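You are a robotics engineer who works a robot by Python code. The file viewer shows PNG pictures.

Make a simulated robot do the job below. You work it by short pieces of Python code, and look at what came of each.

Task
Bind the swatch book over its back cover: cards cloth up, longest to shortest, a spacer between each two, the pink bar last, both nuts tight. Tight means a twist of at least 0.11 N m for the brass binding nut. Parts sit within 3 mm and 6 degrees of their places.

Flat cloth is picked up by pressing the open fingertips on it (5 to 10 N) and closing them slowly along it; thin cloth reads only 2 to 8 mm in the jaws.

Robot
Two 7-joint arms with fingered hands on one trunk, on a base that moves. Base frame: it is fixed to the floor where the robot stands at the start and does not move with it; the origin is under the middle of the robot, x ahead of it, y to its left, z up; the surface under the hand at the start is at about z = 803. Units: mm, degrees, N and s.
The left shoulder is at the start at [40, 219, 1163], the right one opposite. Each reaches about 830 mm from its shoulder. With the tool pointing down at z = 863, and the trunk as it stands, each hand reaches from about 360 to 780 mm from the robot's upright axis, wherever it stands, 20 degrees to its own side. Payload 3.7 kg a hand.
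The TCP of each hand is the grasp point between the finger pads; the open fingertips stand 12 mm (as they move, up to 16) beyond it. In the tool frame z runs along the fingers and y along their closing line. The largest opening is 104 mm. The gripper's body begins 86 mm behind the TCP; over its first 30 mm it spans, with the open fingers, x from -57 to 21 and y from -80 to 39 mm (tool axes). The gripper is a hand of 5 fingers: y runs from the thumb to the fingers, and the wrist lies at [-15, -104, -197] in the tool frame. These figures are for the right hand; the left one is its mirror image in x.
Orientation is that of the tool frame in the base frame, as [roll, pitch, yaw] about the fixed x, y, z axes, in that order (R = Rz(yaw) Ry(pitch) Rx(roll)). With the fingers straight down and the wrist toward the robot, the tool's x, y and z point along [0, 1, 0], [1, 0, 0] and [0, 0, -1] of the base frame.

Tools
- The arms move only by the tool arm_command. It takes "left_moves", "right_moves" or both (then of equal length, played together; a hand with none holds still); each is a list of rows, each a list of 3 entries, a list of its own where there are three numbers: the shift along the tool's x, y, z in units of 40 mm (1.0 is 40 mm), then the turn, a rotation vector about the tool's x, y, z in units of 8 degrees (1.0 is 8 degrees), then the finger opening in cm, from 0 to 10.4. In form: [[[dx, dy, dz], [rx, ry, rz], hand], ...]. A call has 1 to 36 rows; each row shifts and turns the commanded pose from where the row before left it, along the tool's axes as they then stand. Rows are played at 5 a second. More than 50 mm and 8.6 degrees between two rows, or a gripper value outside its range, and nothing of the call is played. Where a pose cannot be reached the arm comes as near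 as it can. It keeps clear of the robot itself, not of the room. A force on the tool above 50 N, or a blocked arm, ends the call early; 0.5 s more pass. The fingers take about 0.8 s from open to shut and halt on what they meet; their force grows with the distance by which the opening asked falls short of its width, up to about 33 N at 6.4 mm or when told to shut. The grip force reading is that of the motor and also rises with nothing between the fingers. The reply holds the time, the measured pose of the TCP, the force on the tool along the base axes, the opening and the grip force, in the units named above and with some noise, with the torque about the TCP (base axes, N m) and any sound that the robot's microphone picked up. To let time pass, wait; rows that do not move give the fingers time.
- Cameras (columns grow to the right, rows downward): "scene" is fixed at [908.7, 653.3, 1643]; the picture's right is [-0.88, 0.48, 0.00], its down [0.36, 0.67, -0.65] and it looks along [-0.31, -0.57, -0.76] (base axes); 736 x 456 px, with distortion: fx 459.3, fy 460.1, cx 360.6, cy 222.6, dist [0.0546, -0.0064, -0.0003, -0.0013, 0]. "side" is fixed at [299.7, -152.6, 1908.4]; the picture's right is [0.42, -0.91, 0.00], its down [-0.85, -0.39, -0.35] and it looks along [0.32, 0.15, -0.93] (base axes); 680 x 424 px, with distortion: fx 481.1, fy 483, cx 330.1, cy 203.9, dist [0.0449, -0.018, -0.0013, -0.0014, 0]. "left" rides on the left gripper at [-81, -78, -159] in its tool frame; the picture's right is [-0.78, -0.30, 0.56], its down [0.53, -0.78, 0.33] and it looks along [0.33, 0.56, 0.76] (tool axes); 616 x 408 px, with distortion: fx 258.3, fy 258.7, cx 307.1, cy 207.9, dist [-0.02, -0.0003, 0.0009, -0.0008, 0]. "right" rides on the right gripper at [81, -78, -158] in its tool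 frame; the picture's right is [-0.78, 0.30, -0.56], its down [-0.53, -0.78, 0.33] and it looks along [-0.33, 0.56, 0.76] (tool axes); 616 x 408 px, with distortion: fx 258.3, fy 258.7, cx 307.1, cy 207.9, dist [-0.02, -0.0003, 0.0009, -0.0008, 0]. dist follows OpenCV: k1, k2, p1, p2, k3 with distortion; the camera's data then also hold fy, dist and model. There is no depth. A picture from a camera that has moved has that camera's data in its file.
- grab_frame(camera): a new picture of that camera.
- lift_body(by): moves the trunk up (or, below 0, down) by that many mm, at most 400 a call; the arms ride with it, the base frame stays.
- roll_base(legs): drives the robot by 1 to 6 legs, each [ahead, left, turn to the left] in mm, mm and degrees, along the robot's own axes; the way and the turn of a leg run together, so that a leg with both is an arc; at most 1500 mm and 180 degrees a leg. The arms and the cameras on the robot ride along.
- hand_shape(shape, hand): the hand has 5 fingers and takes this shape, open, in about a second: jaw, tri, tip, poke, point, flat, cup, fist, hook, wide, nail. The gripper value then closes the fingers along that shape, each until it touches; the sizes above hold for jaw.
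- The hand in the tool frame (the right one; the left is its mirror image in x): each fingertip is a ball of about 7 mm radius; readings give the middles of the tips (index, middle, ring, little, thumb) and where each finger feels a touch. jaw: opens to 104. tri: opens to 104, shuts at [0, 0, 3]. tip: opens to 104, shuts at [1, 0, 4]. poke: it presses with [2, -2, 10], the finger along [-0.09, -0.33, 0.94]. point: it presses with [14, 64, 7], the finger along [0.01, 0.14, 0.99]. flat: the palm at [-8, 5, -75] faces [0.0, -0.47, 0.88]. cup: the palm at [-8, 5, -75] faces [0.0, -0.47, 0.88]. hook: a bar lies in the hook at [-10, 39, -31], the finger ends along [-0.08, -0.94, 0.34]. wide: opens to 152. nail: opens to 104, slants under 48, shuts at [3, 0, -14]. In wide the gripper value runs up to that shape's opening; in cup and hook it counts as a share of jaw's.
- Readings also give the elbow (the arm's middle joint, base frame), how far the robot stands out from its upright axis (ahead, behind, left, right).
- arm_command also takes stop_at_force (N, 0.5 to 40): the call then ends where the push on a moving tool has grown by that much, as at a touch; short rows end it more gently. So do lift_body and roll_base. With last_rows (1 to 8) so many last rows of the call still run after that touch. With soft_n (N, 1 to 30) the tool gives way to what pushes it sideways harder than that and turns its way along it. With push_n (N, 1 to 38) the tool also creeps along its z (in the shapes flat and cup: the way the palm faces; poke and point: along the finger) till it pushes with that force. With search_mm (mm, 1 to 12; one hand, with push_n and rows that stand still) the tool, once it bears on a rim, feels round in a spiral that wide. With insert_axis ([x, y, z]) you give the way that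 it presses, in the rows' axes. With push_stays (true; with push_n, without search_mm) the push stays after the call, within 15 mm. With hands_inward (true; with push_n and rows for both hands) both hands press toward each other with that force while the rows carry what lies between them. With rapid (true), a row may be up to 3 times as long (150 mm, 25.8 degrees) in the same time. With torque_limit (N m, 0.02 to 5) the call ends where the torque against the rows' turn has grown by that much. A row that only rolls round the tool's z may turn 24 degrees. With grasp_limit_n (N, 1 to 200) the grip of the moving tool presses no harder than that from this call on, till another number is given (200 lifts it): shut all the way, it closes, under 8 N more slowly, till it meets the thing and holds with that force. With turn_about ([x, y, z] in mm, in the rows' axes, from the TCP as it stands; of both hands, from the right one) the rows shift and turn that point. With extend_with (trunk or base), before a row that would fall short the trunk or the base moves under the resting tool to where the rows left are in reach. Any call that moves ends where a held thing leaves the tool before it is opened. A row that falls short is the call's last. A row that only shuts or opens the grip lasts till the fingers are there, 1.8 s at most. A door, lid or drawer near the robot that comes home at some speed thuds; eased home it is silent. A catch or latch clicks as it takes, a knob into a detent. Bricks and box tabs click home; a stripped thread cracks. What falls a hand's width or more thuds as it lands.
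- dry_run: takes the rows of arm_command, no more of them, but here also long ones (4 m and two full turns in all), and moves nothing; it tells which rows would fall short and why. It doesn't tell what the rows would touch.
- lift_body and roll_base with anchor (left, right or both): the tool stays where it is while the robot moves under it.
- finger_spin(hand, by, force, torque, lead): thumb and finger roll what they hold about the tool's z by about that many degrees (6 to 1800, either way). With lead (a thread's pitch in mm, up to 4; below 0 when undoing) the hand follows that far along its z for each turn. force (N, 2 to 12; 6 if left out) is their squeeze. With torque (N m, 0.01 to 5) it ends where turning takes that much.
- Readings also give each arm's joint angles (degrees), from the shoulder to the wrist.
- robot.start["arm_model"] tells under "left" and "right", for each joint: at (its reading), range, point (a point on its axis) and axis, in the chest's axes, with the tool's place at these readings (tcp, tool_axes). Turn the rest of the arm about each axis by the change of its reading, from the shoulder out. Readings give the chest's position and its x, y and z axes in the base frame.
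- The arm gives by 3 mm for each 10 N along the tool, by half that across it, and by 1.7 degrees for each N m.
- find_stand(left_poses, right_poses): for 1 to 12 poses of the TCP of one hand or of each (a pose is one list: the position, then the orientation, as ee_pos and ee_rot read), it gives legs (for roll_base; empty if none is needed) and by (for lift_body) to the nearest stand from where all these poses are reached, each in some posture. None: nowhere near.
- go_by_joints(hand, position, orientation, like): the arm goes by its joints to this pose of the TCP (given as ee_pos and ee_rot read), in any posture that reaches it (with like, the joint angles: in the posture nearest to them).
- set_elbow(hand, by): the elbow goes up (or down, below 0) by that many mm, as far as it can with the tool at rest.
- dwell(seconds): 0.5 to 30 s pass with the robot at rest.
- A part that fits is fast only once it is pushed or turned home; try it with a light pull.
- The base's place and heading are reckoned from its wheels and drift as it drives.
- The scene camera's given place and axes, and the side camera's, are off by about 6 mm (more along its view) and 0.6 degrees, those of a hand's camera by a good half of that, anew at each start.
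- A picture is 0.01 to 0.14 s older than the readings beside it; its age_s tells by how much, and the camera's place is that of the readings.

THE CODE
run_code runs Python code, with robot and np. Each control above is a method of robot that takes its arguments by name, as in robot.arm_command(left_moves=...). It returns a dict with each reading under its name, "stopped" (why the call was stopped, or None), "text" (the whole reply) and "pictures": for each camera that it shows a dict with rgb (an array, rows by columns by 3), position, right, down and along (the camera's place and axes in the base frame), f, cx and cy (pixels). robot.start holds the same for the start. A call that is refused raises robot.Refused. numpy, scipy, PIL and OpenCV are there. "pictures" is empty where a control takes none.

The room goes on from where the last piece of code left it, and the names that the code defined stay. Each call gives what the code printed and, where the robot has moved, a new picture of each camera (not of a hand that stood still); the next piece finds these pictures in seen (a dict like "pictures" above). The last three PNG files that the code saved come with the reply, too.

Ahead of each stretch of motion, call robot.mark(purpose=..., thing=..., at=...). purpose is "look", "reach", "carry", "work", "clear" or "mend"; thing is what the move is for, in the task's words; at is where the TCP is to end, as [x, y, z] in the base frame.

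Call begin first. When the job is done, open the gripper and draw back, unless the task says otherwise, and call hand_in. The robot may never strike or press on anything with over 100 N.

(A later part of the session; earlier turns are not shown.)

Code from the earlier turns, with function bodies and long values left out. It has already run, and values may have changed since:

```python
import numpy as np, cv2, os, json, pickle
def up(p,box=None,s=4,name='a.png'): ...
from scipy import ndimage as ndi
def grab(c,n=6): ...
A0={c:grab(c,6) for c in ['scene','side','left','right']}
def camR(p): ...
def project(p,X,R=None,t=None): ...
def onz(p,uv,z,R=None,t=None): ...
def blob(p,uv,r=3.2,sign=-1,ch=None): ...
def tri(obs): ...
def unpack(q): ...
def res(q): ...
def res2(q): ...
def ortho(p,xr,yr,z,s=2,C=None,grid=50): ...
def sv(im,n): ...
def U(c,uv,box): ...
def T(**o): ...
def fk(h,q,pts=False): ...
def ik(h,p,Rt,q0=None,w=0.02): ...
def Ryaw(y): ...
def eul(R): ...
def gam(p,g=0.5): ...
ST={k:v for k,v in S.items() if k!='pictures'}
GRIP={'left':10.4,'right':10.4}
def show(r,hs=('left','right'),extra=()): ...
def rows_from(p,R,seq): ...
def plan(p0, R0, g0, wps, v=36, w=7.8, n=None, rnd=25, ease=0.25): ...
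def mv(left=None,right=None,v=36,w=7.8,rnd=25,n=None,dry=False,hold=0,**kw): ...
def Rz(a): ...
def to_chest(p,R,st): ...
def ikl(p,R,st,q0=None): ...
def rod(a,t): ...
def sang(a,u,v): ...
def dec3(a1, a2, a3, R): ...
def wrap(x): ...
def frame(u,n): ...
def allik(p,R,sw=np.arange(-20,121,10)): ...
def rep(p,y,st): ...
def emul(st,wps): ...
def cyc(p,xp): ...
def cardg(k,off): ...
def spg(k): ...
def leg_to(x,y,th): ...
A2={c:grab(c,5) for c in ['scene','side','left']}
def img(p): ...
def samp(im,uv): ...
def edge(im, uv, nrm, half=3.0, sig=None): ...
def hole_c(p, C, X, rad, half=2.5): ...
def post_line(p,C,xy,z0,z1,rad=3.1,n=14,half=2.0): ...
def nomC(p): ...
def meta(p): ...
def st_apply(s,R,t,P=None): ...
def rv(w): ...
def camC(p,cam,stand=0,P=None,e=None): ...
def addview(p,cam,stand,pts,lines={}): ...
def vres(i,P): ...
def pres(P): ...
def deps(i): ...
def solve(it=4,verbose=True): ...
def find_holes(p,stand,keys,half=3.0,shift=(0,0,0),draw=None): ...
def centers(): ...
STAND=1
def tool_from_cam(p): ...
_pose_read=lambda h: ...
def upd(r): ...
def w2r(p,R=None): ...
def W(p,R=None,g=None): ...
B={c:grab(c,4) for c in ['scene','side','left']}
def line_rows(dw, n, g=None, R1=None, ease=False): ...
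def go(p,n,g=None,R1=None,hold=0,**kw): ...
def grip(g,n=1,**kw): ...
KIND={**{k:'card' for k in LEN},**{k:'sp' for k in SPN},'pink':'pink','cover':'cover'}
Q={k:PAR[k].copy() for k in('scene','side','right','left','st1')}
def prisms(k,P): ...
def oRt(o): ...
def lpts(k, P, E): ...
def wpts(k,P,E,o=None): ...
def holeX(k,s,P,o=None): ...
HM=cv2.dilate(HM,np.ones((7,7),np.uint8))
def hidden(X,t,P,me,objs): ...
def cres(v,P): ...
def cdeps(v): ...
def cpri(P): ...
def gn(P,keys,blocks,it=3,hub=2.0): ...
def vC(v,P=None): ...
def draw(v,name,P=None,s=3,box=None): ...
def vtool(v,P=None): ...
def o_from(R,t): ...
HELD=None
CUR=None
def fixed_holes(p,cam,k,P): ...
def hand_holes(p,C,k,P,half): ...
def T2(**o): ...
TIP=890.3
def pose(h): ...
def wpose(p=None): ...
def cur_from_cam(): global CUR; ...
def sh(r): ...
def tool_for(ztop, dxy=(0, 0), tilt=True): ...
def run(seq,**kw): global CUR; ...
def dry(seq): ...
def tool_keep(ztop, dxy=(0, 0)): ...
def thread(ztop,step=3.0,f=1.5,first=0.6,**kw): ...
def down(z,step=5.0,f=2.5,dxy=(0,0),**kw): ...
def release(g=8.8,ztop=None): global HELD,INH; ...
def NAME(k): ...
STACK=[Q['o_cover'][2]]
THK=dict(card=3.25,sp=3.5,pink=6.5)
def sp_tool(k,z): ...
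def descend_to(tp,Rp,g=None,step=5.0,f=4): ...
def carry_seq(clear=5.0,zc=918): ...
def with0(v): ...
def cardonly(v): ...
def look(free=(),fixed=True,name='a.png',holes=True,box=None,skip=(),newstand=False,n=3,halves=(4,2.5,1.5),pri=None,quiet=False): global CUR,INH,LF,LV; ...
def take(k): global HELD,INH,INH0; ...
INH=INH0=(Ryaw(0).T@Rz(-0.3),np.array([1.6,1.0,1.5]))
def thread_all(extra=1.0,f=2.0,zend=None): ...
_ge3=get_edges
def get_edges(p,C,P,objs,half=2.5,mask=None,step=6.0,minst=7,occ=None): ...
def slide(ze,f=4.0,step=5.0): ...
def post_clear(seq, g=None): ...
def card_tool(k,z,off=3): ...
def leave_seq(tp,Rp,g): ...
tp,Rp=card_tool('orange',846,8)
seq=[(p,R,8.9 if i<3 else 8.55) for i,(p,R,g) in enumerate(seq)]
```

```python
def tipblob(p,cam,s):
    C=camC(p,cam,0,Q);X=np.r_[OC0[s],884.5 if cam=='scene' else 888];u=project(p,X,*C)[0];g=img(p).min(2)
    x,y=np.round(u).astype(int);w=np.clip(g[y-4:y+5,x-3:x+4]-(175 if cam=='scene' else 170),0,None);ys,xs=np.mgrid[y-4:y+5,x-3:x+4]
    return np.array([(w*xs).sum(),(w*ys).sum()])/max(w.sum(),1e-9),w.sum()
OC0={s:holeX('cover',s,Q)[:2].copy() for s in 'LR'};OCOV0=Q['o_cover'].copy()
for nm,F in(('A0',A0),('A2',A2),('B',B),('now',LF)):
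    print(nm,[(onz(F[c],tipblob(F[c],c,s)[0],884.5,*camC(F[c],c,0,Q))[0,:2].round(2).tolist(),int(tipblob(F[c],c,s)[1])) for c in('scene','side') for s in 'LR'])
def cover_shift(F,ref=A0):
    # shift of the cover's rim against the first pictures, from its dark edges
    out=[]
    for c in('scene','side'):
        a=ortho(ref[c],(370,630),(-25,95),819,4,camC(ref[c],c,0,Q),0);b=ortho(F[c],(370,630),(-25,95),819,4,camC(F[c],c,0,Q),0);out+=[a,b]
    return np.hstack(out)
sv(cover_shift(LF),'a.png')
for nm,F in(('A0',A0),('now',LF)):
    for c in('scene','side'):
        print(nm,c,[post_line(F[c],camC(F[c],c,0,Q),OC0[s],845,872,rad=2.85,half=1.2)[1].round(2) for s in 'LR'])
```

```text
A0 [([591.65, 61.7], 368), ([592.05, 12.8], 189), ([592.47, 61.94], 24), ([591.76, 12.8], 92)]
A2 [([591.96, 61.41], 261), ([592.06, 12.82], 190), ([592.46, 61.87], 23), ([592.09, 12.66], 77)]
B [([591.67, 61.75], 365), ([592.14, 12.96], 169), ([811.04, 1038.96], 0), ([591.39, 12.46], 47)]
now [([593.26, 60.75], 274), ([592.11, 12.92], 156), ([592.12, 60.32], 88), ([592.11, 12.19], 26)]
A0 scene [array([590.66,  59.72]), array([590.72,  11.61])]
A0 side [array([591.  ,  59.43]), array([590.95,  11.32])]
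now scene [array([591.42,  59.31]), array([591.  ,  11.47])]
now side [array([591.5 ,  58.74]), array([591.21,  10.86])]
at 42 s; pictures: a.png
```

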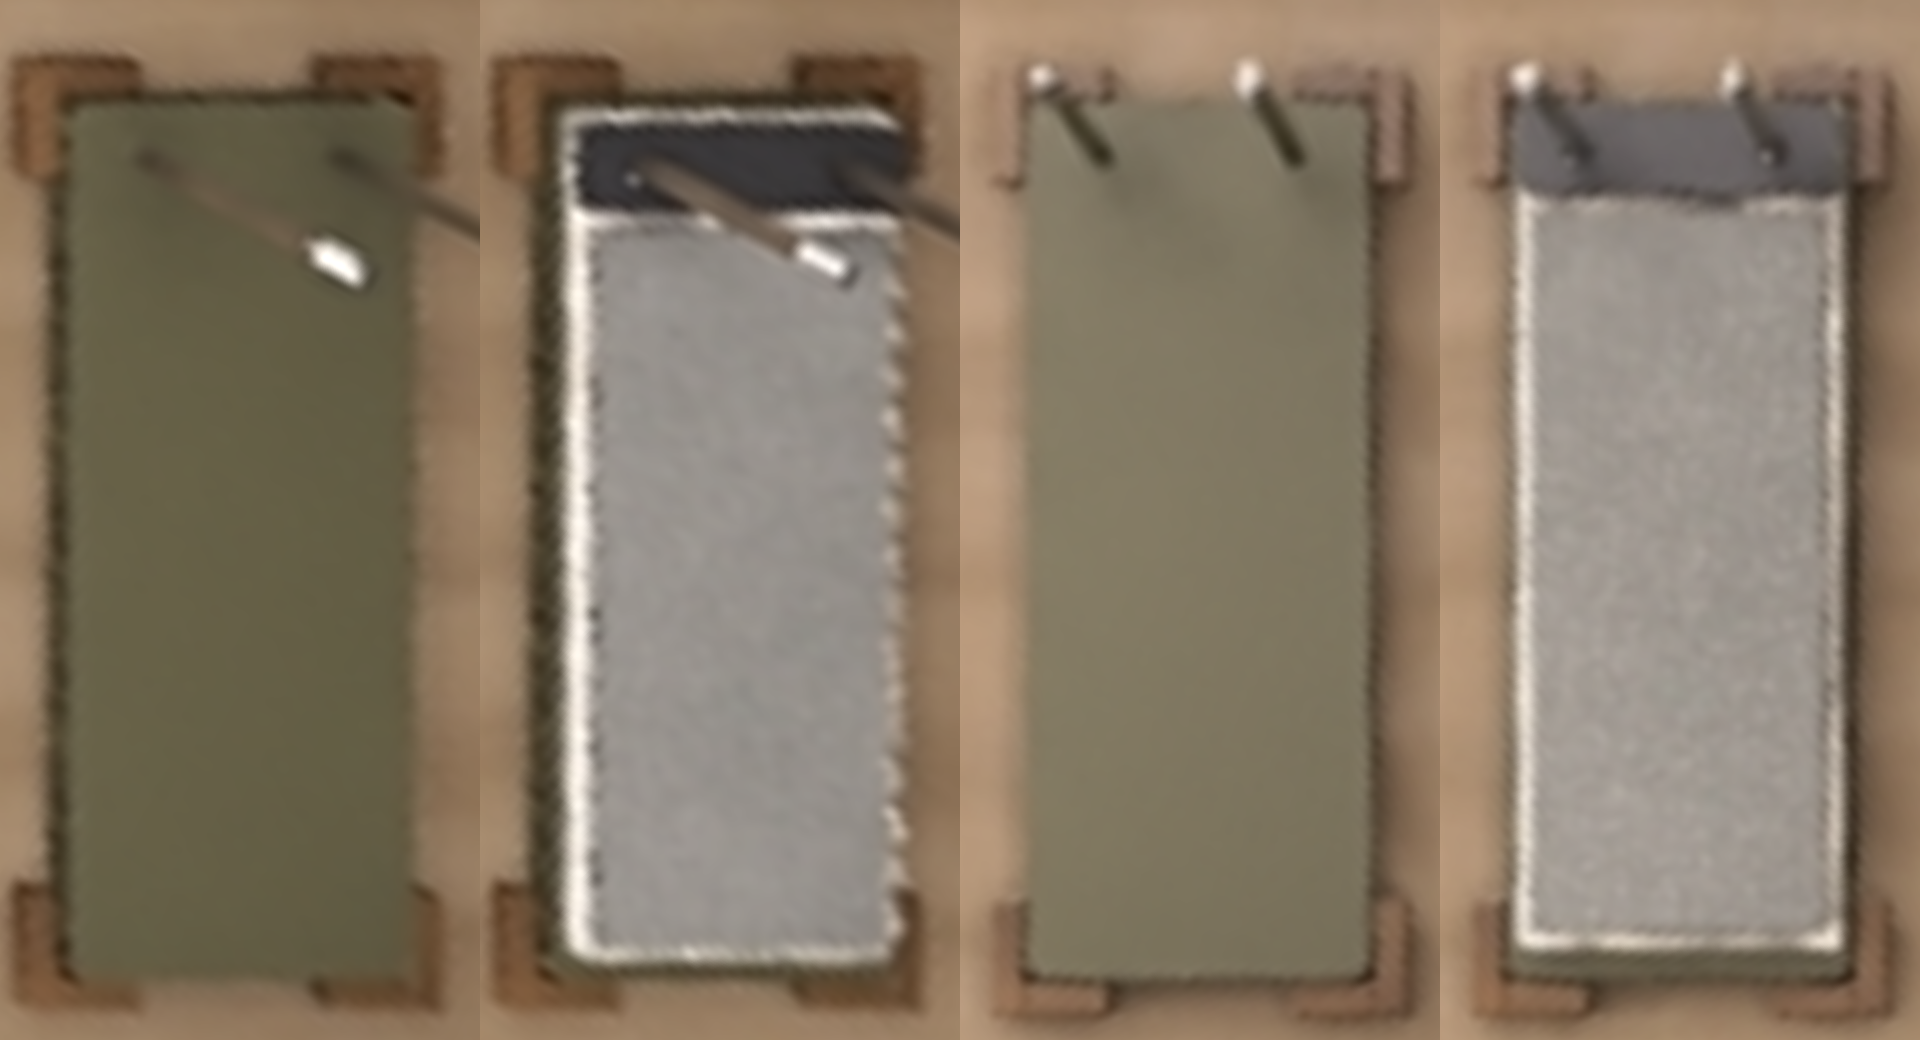

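```python
def cover_track(F,verbose=True):
    R,t=oRt(OCOV0);rows=[];b=[]
    def seg(c,p0,p1,nrm,z,n=30):
        C=camC(F[c],c,0,Q);L=np.linspace(p0,p1,n);X=np.c_[L,np.full(n,z)]@R.T+[t[0],t[1],0];nw=R@np.r_[nrm,0]
        s=np.arange(-5,7.01,.25);uv=project(F[c],(X[:,None,:]+s[None,:,None]*nw).reshape(-1,3),*C).reshape(n,-1,2)
        a=samp(img(A0[c]),uv).mean((0,2));bb=samp(img(F[c]),uv).mean((0,2))
        def cross(pr):
            o=pr[s>=4.5].mean();i=np.argmin(np.where((s>-3.1)&(s<1.1),pr,999));h=pr[i]+.6*(o-pr[i]);j=i+np.argmax(pr[i:]>h);return np.interp(h,pr[j-1:j+1],s[j-1:j+1]),o,pr[i]
        x,y=cross(a),cross(bb)
        if verbose: print(c,nrm,np.round(x,2),np.round(y,2),'shift',round(y[0]-x[0],2))
        return y[0]-x[0]
    return [seg('scene',(-80,43),(-20,43),(0,1),815),seg('scene',(-175,43),(-110,43),(0,1),815),seg('side',(-80,-43),(-20,-43),(0,-1),815),seg('side',(-175,-43),(-110,-43),(0,-1),815),seg('scene',(14.3,-14),(14.3,14),(1,0),815),seg('side',(-205.5,-14),(-205.5,14),(-1,0),815)]
cover_track(LF)
```

```text
scene (0, 1) [  2.64 126.12  64.68] [  1.85 124.72  57.85] shift -0.78
scene (0, 1) [  2.62 127.69  63.76] [  2.22 126.26  60.46] shift -0.4
side (0, -1) [ 3.84 98.55 75.24] [ 3.4  94.69 66.62] shift -0.43
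side (0, -1) [ 4.1  97.3  75.91] [ 3.01 97.1  61.06] shift -1.09
scene (1, 0) [  2.02 121.08  63.25] [  1.79 115.69  57.83] shift -0.23
side (-1, 0) [  4.17 102.99  80.2 ] [  3.63 107.93  78.06] shift -0.54
at 42 s; pictures: none, as the robot has not moved
```

```python
Q['o_cover'][:2]=OCOV0[:2]+[0.2,-0.25]
def pick_card(k,off,z=823.9,lim=12):
    tp,Rp=card_tool(k,z,off);r=run(descend_to(tp,Rp,8.55),stop_at_force=4)
    P=look(name=None,fixed=False)
    if abs(CUR[0][2]-z)>1.6 or abs(CUR[0][1]-tp[1])>1.6: print('CHECK before closing');return False
    r=run([(*CUR,7.4)],grasp_limit_n=lim)
    P=look(free=[k],name=None,pri=[2,2,.4,2,.5,.5]);take(k)
    return 74.5<r['left_grip_width']<81 and r['left_finger_force']>6
def carry(clear=6.5):
    seq=carry_seq(clear);tp,_=tool_keep(STACK[-1]+THK[KIND[HELD]])
    robot.mark(purpose='carry',thing=NAME(HELD),at=[float(x) for x in tp]);return run(seq)
if pick_card('orange',7):
    dry(carry_seq(9));carry(9);P=look(box=(160,110,520,408));up(LF['scene'],(310,160,450,260),8,'b.png')
```

```text
t 43.6 stopped: None | read [743.3, 291.3, 825.0] [-179.9, 0.2, 0.3] F [-0.3, 0.4, 0.2] T [0.0, -0.01, 0.02] w 85.1 gf 0.1 q [37.1, 76.3, -27.1, 34.8, 111.8, -89.1, -93.8]
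   {'left_fingertips': [[-5.2, 50.2, 4.5], [10.7, 50.4, 4.5], [28.3, 51.0, -0.2], [43.3, 50.4, -15.9], [-0.3, -51.5, 2.9]]}
tool [744.31 291.34 824.07] [-179.8     0.16    0.25] e [-0.08  0.06  0.03  1.4   1.1   0.36] sd [0.13 0.06 0.09] rms 0.47 346 ['orangeL']
t 44.7 stopped: None | read [743.2, 291.4, 825.5] [-179.9, 0.1, 0.3] F [0.1, -0.3, -0.1] T [-0.03, 0.01, -0.02] w 77.7 gf 12.0 q [37.1, 76.3, -27.1, 34.8, 111.8, -89.1, -93.7]
   {'left_mean force': [0.16, -0.01, 0.01], 'left_fingertips': [[-5.9, 44.8, 3.6], [11.3, 46.1, 3.8], [28.2, 44.4, 1.0], [42.3, 39.3, -10.8], [-0.8, -45.8, 3.9]], 'left_touch': [[-5.7, 41.5, 3.8], [11.7, 40.2, 3.8], [27.9, 40.0, 1.4], None, [-1.1, -38.2, 2.7]]}
tool [744.21 291.42 824.63] [-179.79    0.14    0.25] e [-0.08  0.06  0.03  1.46  1.05  0.42] sd [0.17 0.08 0.11] rms 0.67 345 ['orangeL']
   scene ['orangeL', 'orangeR'] [-0.05  0.34  0.42 -0.16]
   side ['orangeR'] [-0.2   0.32]
   orange [835.87 292.15 823.03  -0.26  -0.97  -0.19] +- [0.09 0.1  0.21 0.08 0.36 0.38] n 57 | to posts [244.84 256.81  -0.2 ]
in hand [91.67 -0.33  1.37]
every row is in reach
t 48.2 stopped: None | read [496.7, 37.0, 903.0] [-179.9, -0.4, 0.3] F [0.2, 0.2, -1.0] T [0.02, -0.03, -0.04] w 77.0 gf 11.8 q [-0.9, 120.6, -18.9, 126.9, 131.9, -23.7, -38.7]
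   {'left_fingertips': [[-5.9, 44.8, 3.6], [11.3, 46.1, 3.8], [27.0, 45.2, -0.9], [41.6, 40.8, -12.6], [0.3, -45.3, 2.6]], 'left_touch': [[-6.2, 40.1, 4.3], [10.1, 40.2, 3.8], [27.2, 40.3, 2.6], None, [-0.2, -40.3, 3.6]]}
tool [496.78  36.12 902.94] [-179.9    -0.36    0.25] e [-0.02  0.09  0.13  0.18  0.14  0.77] sd [0.28 0.23 0.31] rms 0.74 163 ['orangeL']
   scene ['orangeL', 'orangeR'] [0.19 0.1  0.54 0.02]
   side ['orangeL', 'orangeR'] [-0.18 -0.2  -0.4   0.02]
   orange [589.18  36.35 900.6   -0.54  -0.94  -0.6 ] +- [0.12 0.12 0.22 0.1  0.37 0.4 ] n 51 | to posts [-1.85  1.01 -0.48]
   in hand [92.38  0.17  2.91] [-0.79 -0.58 -0.71]
at 48 s; pictures: scene, left, side, a.png, b.png
```

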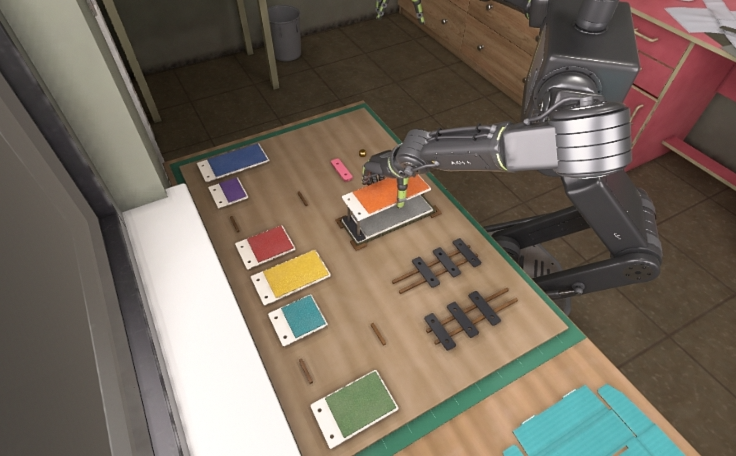

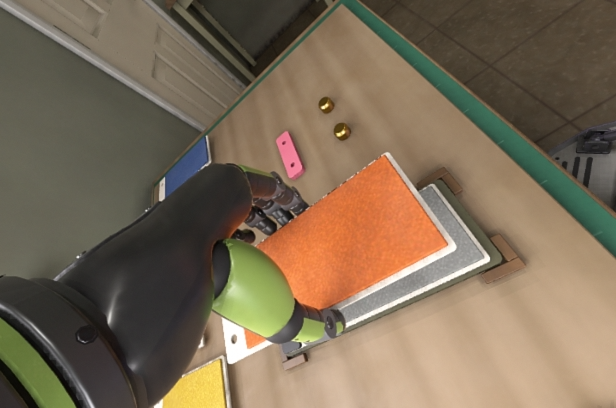

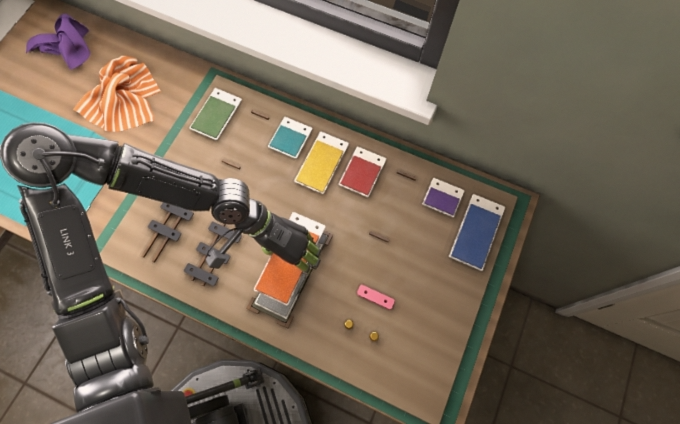

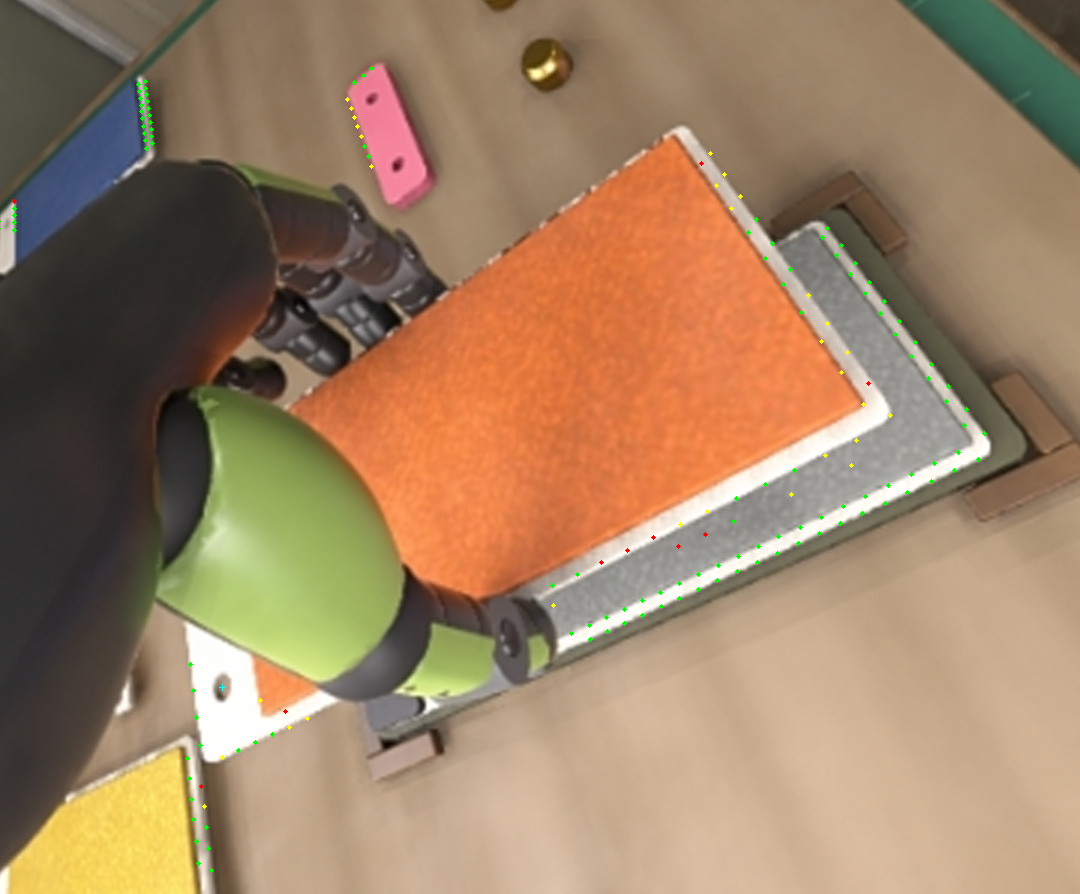

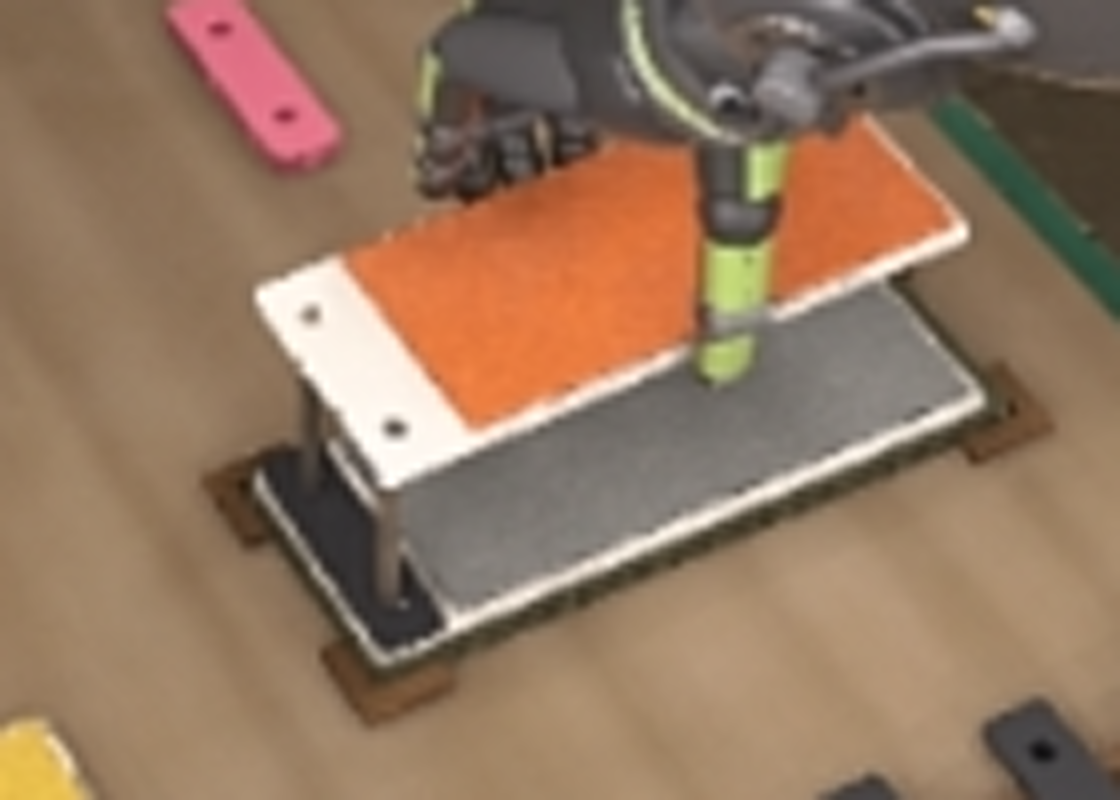

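```python
def coarse_held():
    global INH
    p=grab('left',2);m_=meta(p);m_['_R']=camR(p);v=dict(p=m_,cam='left',stand=STAND,e='zz');C=vC(v,Q);t,R=vtool(v,Q);k=HELD;im=img(p)
    a=np.linspace(.04,.96,30);b=np.linspace(-.88,.88,14)
    Es=[np.c_[0*a,a,0*a+1,0*a],np.c_[0*a+1,a,0*a+1,0*a],np.c_[0*b,0*b,b,0*b+1],np.c_[0*b+1,0*b,b,0*b+1],np.c_[0*b,0*b+1,b,0*b+1],np.c_[0*b+1,0*b+1,b,0*b+1]];sg=[1,-1,1,-1,1,-1]
    E=np.vstack(Es);sg=np.concatenate([[s_]*len(e) for s_,e in zip(sg,Es)]);L=lpts(k,Q,E)
    ow=np.vstack([np.tile(d,(len(e),1)) for d,e in zip(([0,1,0],[0,1,0],[-1,0,0],[-1,0,0],[1,0,0],[1,0,0]),Es)])*1.0
    g=im.min(2);best=[];R0,t0=INH0;gx=-t0[0]
    for pit in np.arange(-6,12.1,.5):
        for yw in np.arange(-2,2.1,.5):
            for dy in(-1.5,-.75,0,.75,1.5):
                for dx in(-1,0,1):
                    M=rod(np.array([0,0,1.]),np.radians(yw))@rod(np.array([0,1.,0]),np.radians(pit));Rh=R0@M;th=t0+R0@(np.array([gx+dx,dy,0])-M@[gx,0,0])
                    X=t+(L@Rh.T+th)@R.T;n=ow@Rh.T@R.T;u1=project(p,X-n*.9,*C);u2=project(p,X+n*.9,*C)
                    ok=(u1>2).all(1)&(u1[:,0]<612)&(u1[:,1]<404);ok[ok]&=HM[u1[ok,1].astype(int),u1[ok,0].astype(int)]==0
                    d=(ndi.map_coordinates(g,u1[ok].T[::-1],order=1)-ndi.map_coordinates(g,u2[ok].T[::-1],order=1))*sg[ok]
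                    best.append((np.clip(d,-40,60).sum(),pit,yw,dy,dx,Rh,th))
    best.sort(key=lambda x:-x[0]);print('coarse',[tuple(np.round(b_[:5],1).tolist()) for b_ in best[:2]]);INH=(best[0][5],best[0][6])
def look_card(**kw):
    coarse_held();return look(halves=(2.5,2,1.5),**kw)
INH0=(Ryaw(0).T@Rz(-0.3),np.array([91.9,-0.3,1.0]))
P=look_card(box=(160,110,520,408));print(ST['left_elbow'])
```

```text
coarse [(4054.9, 0.5, 0.5, -0.8, 0.0), (4043.1, 0.5, 1.0, -0.8, 0.0)]
tool [496.76  36.11 902.86] [-179.91   -0.37    0.23] e [-0.03  0.08  0.12  0.14  0.18  0.66] sd [0.28 0.23 0.31] rms 0.49 171 ['orangeL']
   scene ['orangeL', 'orangeR'] [ 0.37 -0.04  0.36  0.18]
   side ['orangeL', 'orangeR'] [-0.3  -0.1  -0.32 -0.16]
   orange [589.23  36.41 900.64   0.53   0.81   0.05] +- [0.12 0.12 0.23 0.1  0.34 0.4 ] n 59 | to posts [-1.8   1.07  0.58]
   in hand [92.45  0.08  2.82] [ 0.29  1.19 -0.04]
[413.1, 375.1, 1256.2]
at 48 s; pictures: a.png
```

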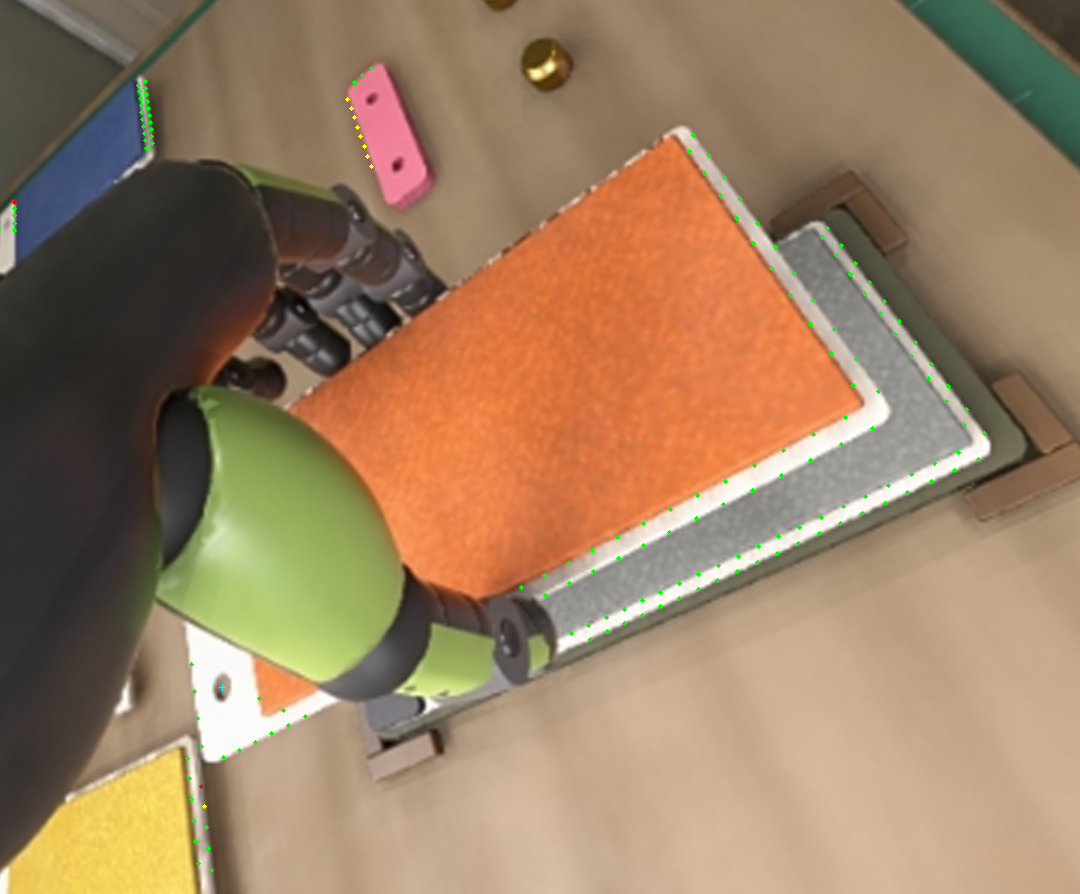

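```python
P=look(free=['gray'],halves=(2,1.5),name=None)
r=thread(882.0,f=2.5,step=3.5)
P=look_card(fixed=False,box=(160,110,520,408));up(LF['scene'],(310,160,450,260),8,'b.png')
```

```text
tool [497.13  35.32 902.31] [-179.89   -0.41    0.28] e [-0.01  0.03  0.17  0.32 -0.74  0.07] sd [0.28 0.39 0.37] rms 0.44 172 ['orangeL']
   scene ['orangeL', 'orangeR'] [ 0.11 -0.05  0.09  0.2 ]
   side ['orangeL', 'orangeR'] [ 0.02 -0.04  0.01 -0.14]
   gray [591.72  35.1  825.23   0.01  -0.    -0.  ] +- [0.22 0.31 1.64 0.1  0.05 0.05] n 61 | to posts [ 0.69 -0.24  0.07]
   orange [589.58  35.8  900.22   0.61   0.76   0.09] +- [0.15 0.17 0.25 0.1  0.34 0.41] n 59 | to posts [-1.45  0.46  0.66]
   in hand [92.43 -0.02  2.76] [ 0.32  1.18 -0.02]
t 50.0 stopped: None | read [498.5, 35.8, 884.4] [-179.9, -0.3, -0.2] F [0.1, 0.0, -0.7] T [0.0, -0.01, -0.02] w 77.6 gf 11.7 q [-4.7, 118.7, -18.2, 126.1, 129.5, -21.9, -39.0]
   {'left_fingertips': [[-5.8, 44.8, 4.1], [11.1, 45.5, 3.8], [26.4, 45.2, 0.9], [41.6, 40.8, -12.6], [0.3, -45.3, 2.6]], 'left_touch': [[-4.4, 40.0, 4.5], [10.2, 39.6, 3.8], [27.1, 40.2, 1.7], None, [-0.1, -40.0, 3.2]]}
coarse [(4068.6, 1.0, 1.0, -1.5, 1.0), (4068.3, 0.5, 1.5, -1.5, 1.0)]
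tool [499.02  34.78 884.14] [-179.93   -0.28   -0.26] e [ 0.01  0.05  0.02 -0.79  0.01 -0.07] sd [0.26 0.15 0.29] rms 0.39 196 ['pinkL']
   orange [591.51  34.9  882.02   0.4    0.68   0.32] +- [0.12 0.16 0.35 0.09 0.33 0.52] n 59 | to posts [ 0.48 -0.44  0.46]
   in hand [92.48 -0.53  2.57] [0.66 0.96 0.25]
at 50 s; pictures: scene, left, side, a.png, b.png
```

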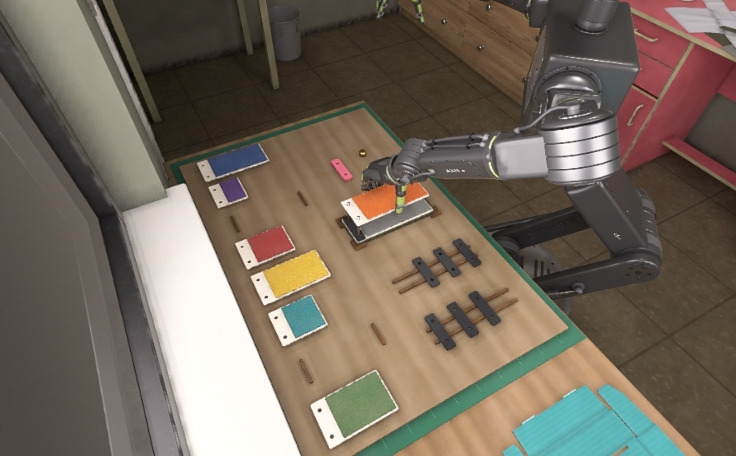

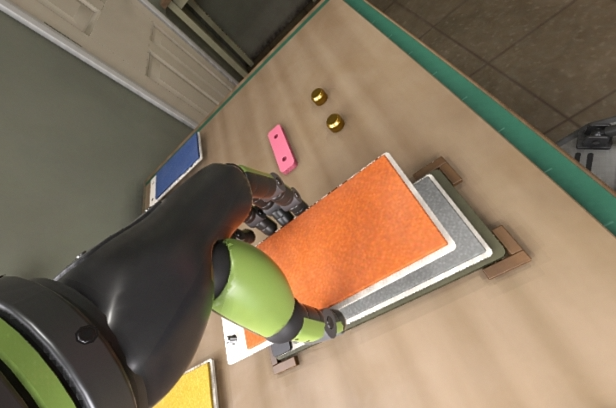

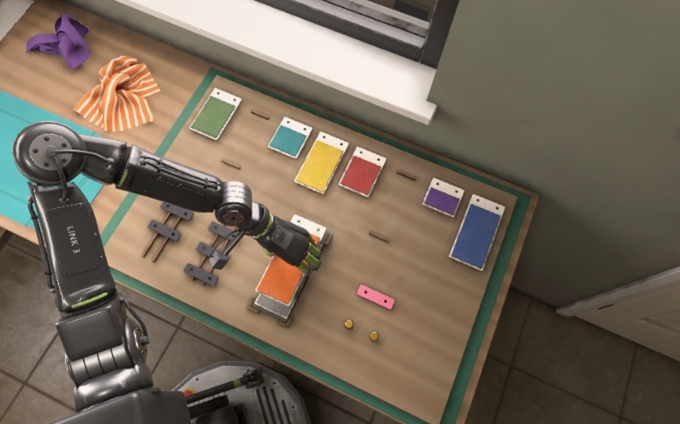

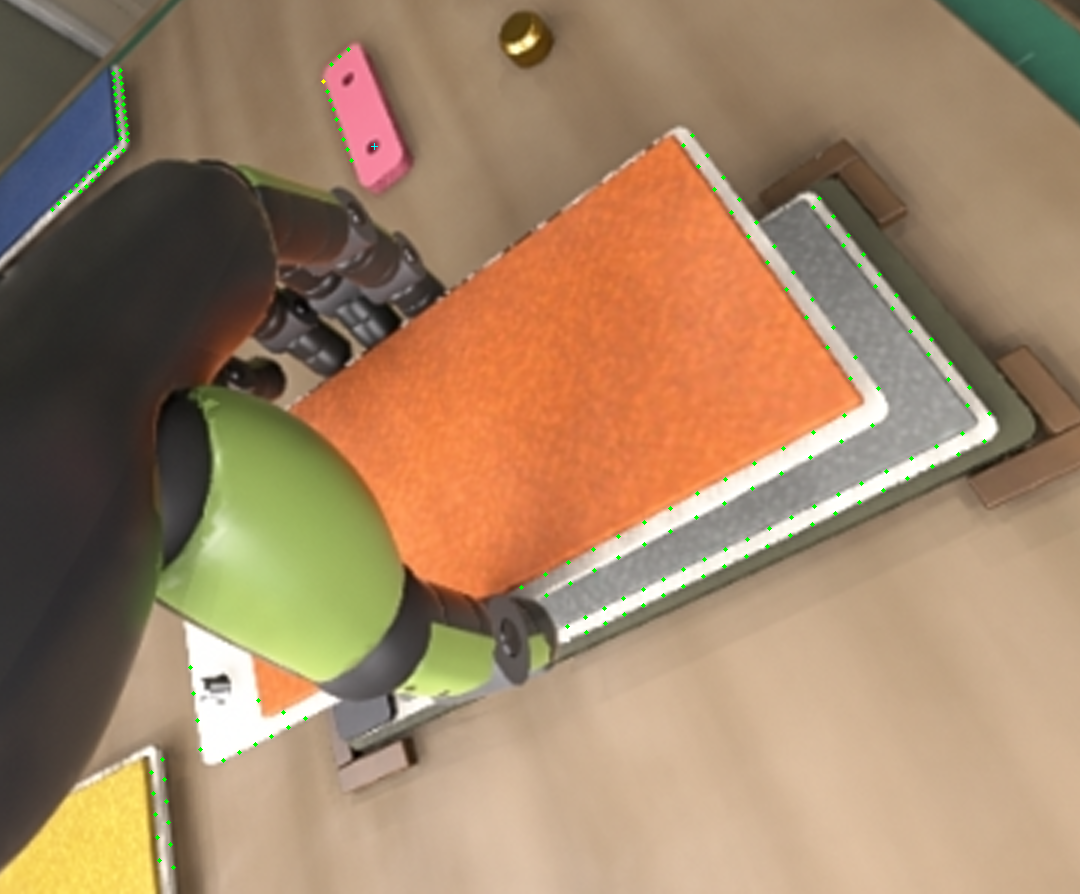

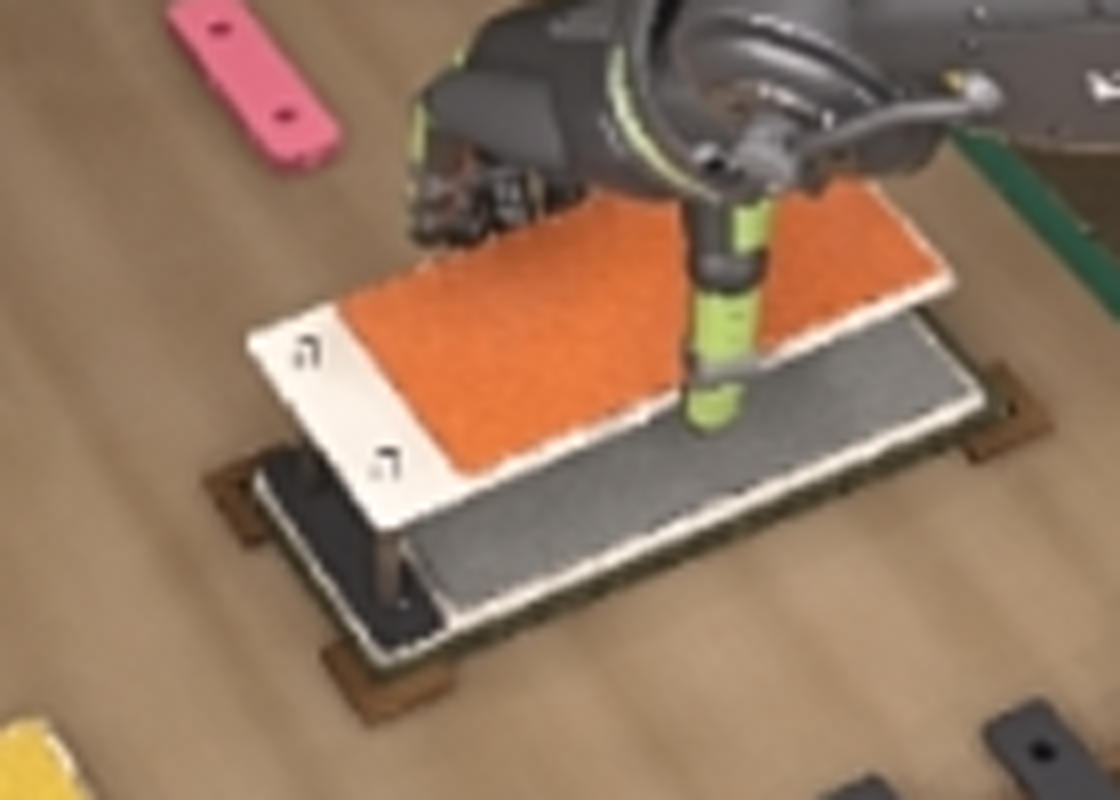

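```python
Q['o_cover'][:2]=[591.3,35.1]
Q['o_gray'][2]=824.6;STACK[1]=824.6;STACK[2]=828.0;Q['o_o3'][:3]=[591.3,35.1,828.0]
r=slide(STACK[-1]+3.2-0.3,f=3)
P=look_card(fixed=False,box=(160,110,520,408));up(LF['scene'],(310,160,450,260),8,'b.png')
```

```text
t 52.6 stopped: None | read [498.0, 38.0, 833.0] [-179.9, -0.3, -0.7] F [0.6, 0.6, -0.7] T [0.0, 0.0, 0.01] w 77.6 gf 11.2 q [-17.4, 115.8, -15.0, 124.3, 124.7, -14.5, -40.1]
   {'left_fingertips': [[-5.8, 44.8, 4.1], [12.0, 47.0, 3.9], [26.4, 45.2, 0.9], [41.6, 40.8, -12.6], [0.3, -45.3, 2.6]], 'left_touch': [[-4.1, 39.9, 3.4], [10.7, 39.8, 4.2], [27.0, 39.6, 2.7], None, [1.1, -40.1, 2.5]]}
coarse [(3945.7, 1.0, 1.0, -1.5, 1.0), (3879.0, 1.5, 0.5, -0.8, 1.0)]
tool [498.88  35.72 833.02] [-179.91   -0.23   -0.73] e [ 0.05  0.12  0.18 -0.44 -0.94  1.81] sd [0.19 0.17 0.29] rms 0.41 202 []
   orange [591.54  34.61 830.8   -0.18   0.62  -0.13] +- [0.09 0.21 0.37 0.1  0.34 0.52] n 56 | to posts [ 0.24 -0.49 -0.12]
   in hand [92.66 -0.06  2.59] [ 0.54  0.86 -0.21]
at 53 s; pictures: scene, left, side, a.png, b.png
```

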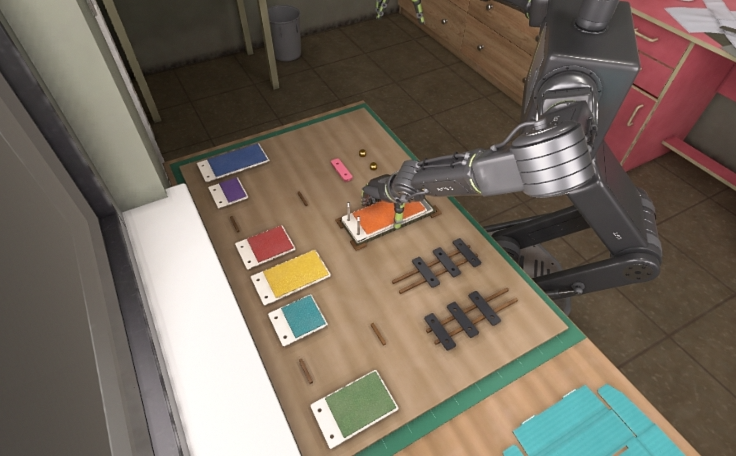

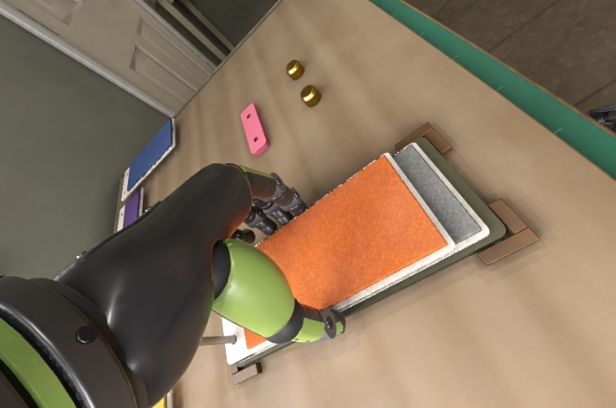

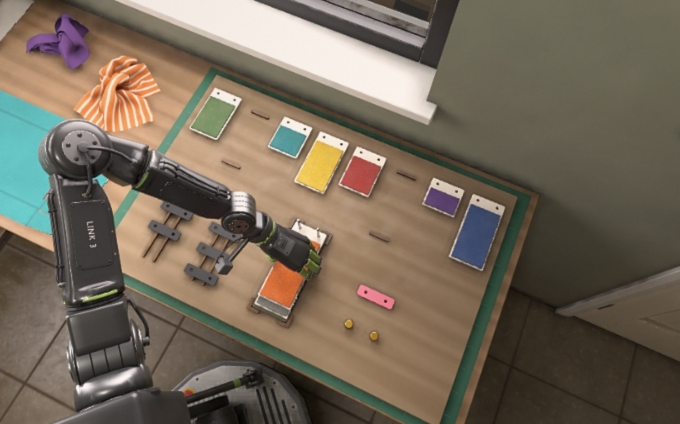

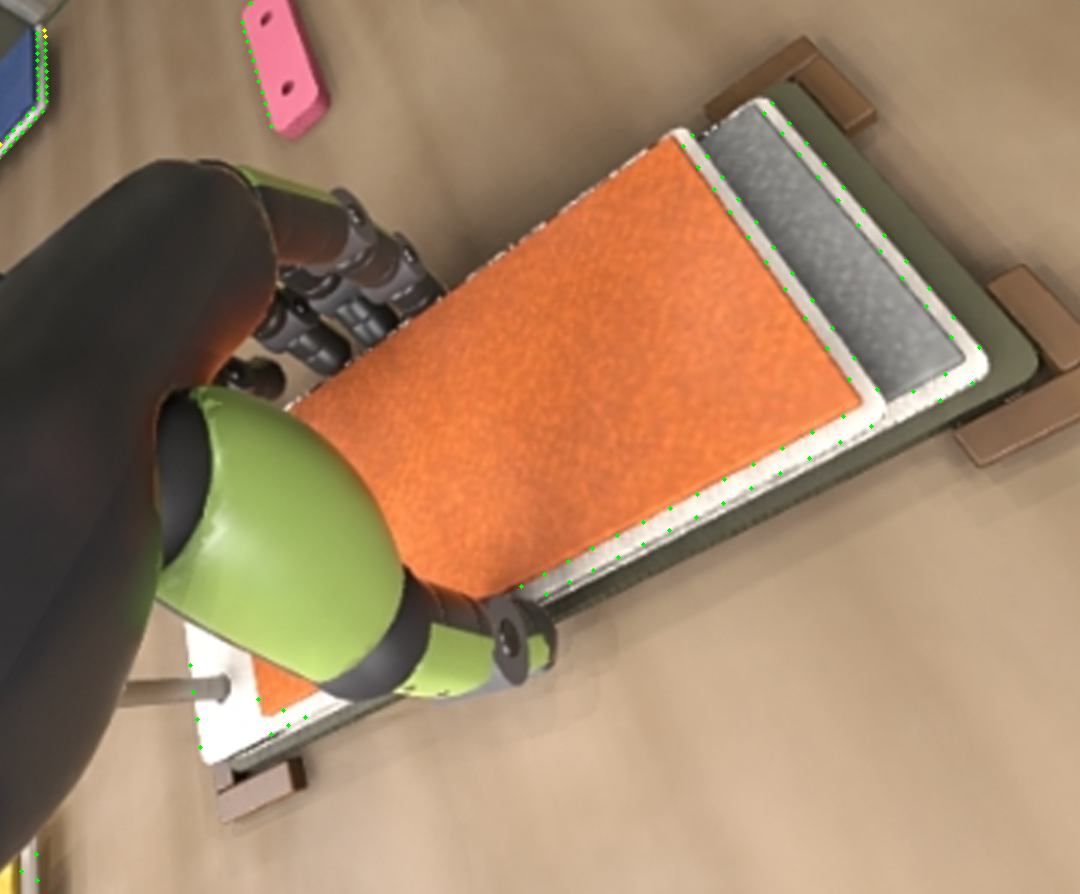

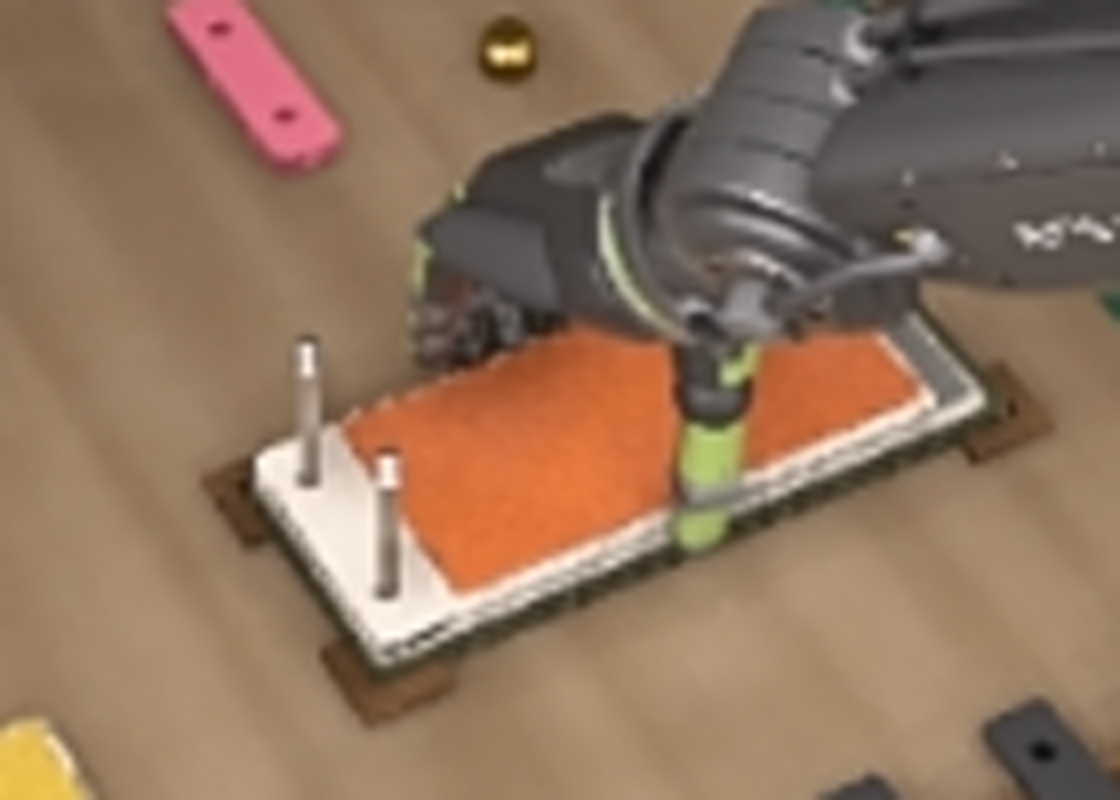

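```python
def emul(st,wps):
    bx,by,th=ST['robot x, y, heading'];dz0=ST['chest position'][2]-1162.5;seq=[]
    for p,y in wps:
        R=Ryaw(y) if np.isscalar(y) else y
        seq.append((Rz(th-st[2])@(np.array(p,float)-[st[0],st[1],st[3]])+[bx,by,dz0],Rz(th-st[2])@R,8.9))
    return robot.dry_run(left_moves=rows_from(*pose('left'),seq))['text'].split('left fingertips')[0].strip()
def cyc(p,xp): return [([p[0],p[1],870],0),([p[0],p[1],824],0),([p[0],p[1],860],0),([xp,35.4,910],0),([xp,35.4,845],0),([xp,35.4,905],0)]
def cardg(k,off): p=card_tool(k,0,off)[0];return cyc(p,591-(836.4-p[0]))
def spg(k): return cyc(sp_tool(k,0)[0],589)
for st in((25,205,-60,-60),(28,190,-55,-60)):
    for nm,seq in(('i2',cardg('blue',5)[3:]+spg('i2')+cardg('yellow',5)),('o2',cardg('blue',5)[3:]+spg('o2')),('rest',cardg('green',14)+spg('i1')+cardg('red',14)+spg('o1')+cardg('teal',10))):
        print(st,nm,emul(st,seq))
    print([rep(p,y,st) for p,y in (cardg('green',14)[1],cardg('red',14)[1],cardg('teal',10)[1],spg('i2')[1],spg('i2')[0],spg('o2')[1])])
```

```text
(25, 205, -60, -60) i2 left hand would fall short: row 4, 5, 6, 7 (row 4: joint 4 at its end (1 is at the shoulder); short by 86.0 mm and 0.0 degrees; another posture of the arm reaches the last pose; with extend_with the robot looks for a place from which the rows are in reach)
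(25, 205, -60, -60) o2 left hand would fall short: row 4, 6 (row 4: joint 2, 5 at its end (1 is at the shoulder); short by 33.0 mm and 2.0 degrees; another posture of the arm reaches the last pose; with extend_with the robot looks for a place from which the rows are in reach)
(25, 205, -60, -60) rest every row is in reach
['D594 m27 sw-20..120', 'D597 m50 sw-20..30', 'D578 m41 sw-20..120', 'D202 --', 'D188 --', 'D300 m10 sw50..80']
(28, 190, -55, -60) i2 left hand would fall short: row 4, 5, 6, 7 (row 4: joint 4 at its end (1 is at the shoulder); short by 79.0 mm and 0.0 degrees; another posture of the arm reaches the last pose; with extend_with the robot looks for a place from which the rows are in reach)
(28, 190, -55, -60) o2 every row is in reach
(28, 190, -55, -60) rest every row is in reach
['D598 m30 sw-20..120', 'D602 m49 sw-20..30', 'D582 m41 sw-20..120', 'D206 --', 'D192 --', 'D303 m11 sw-20..80']
at 53 s; pictures: scene, side
```

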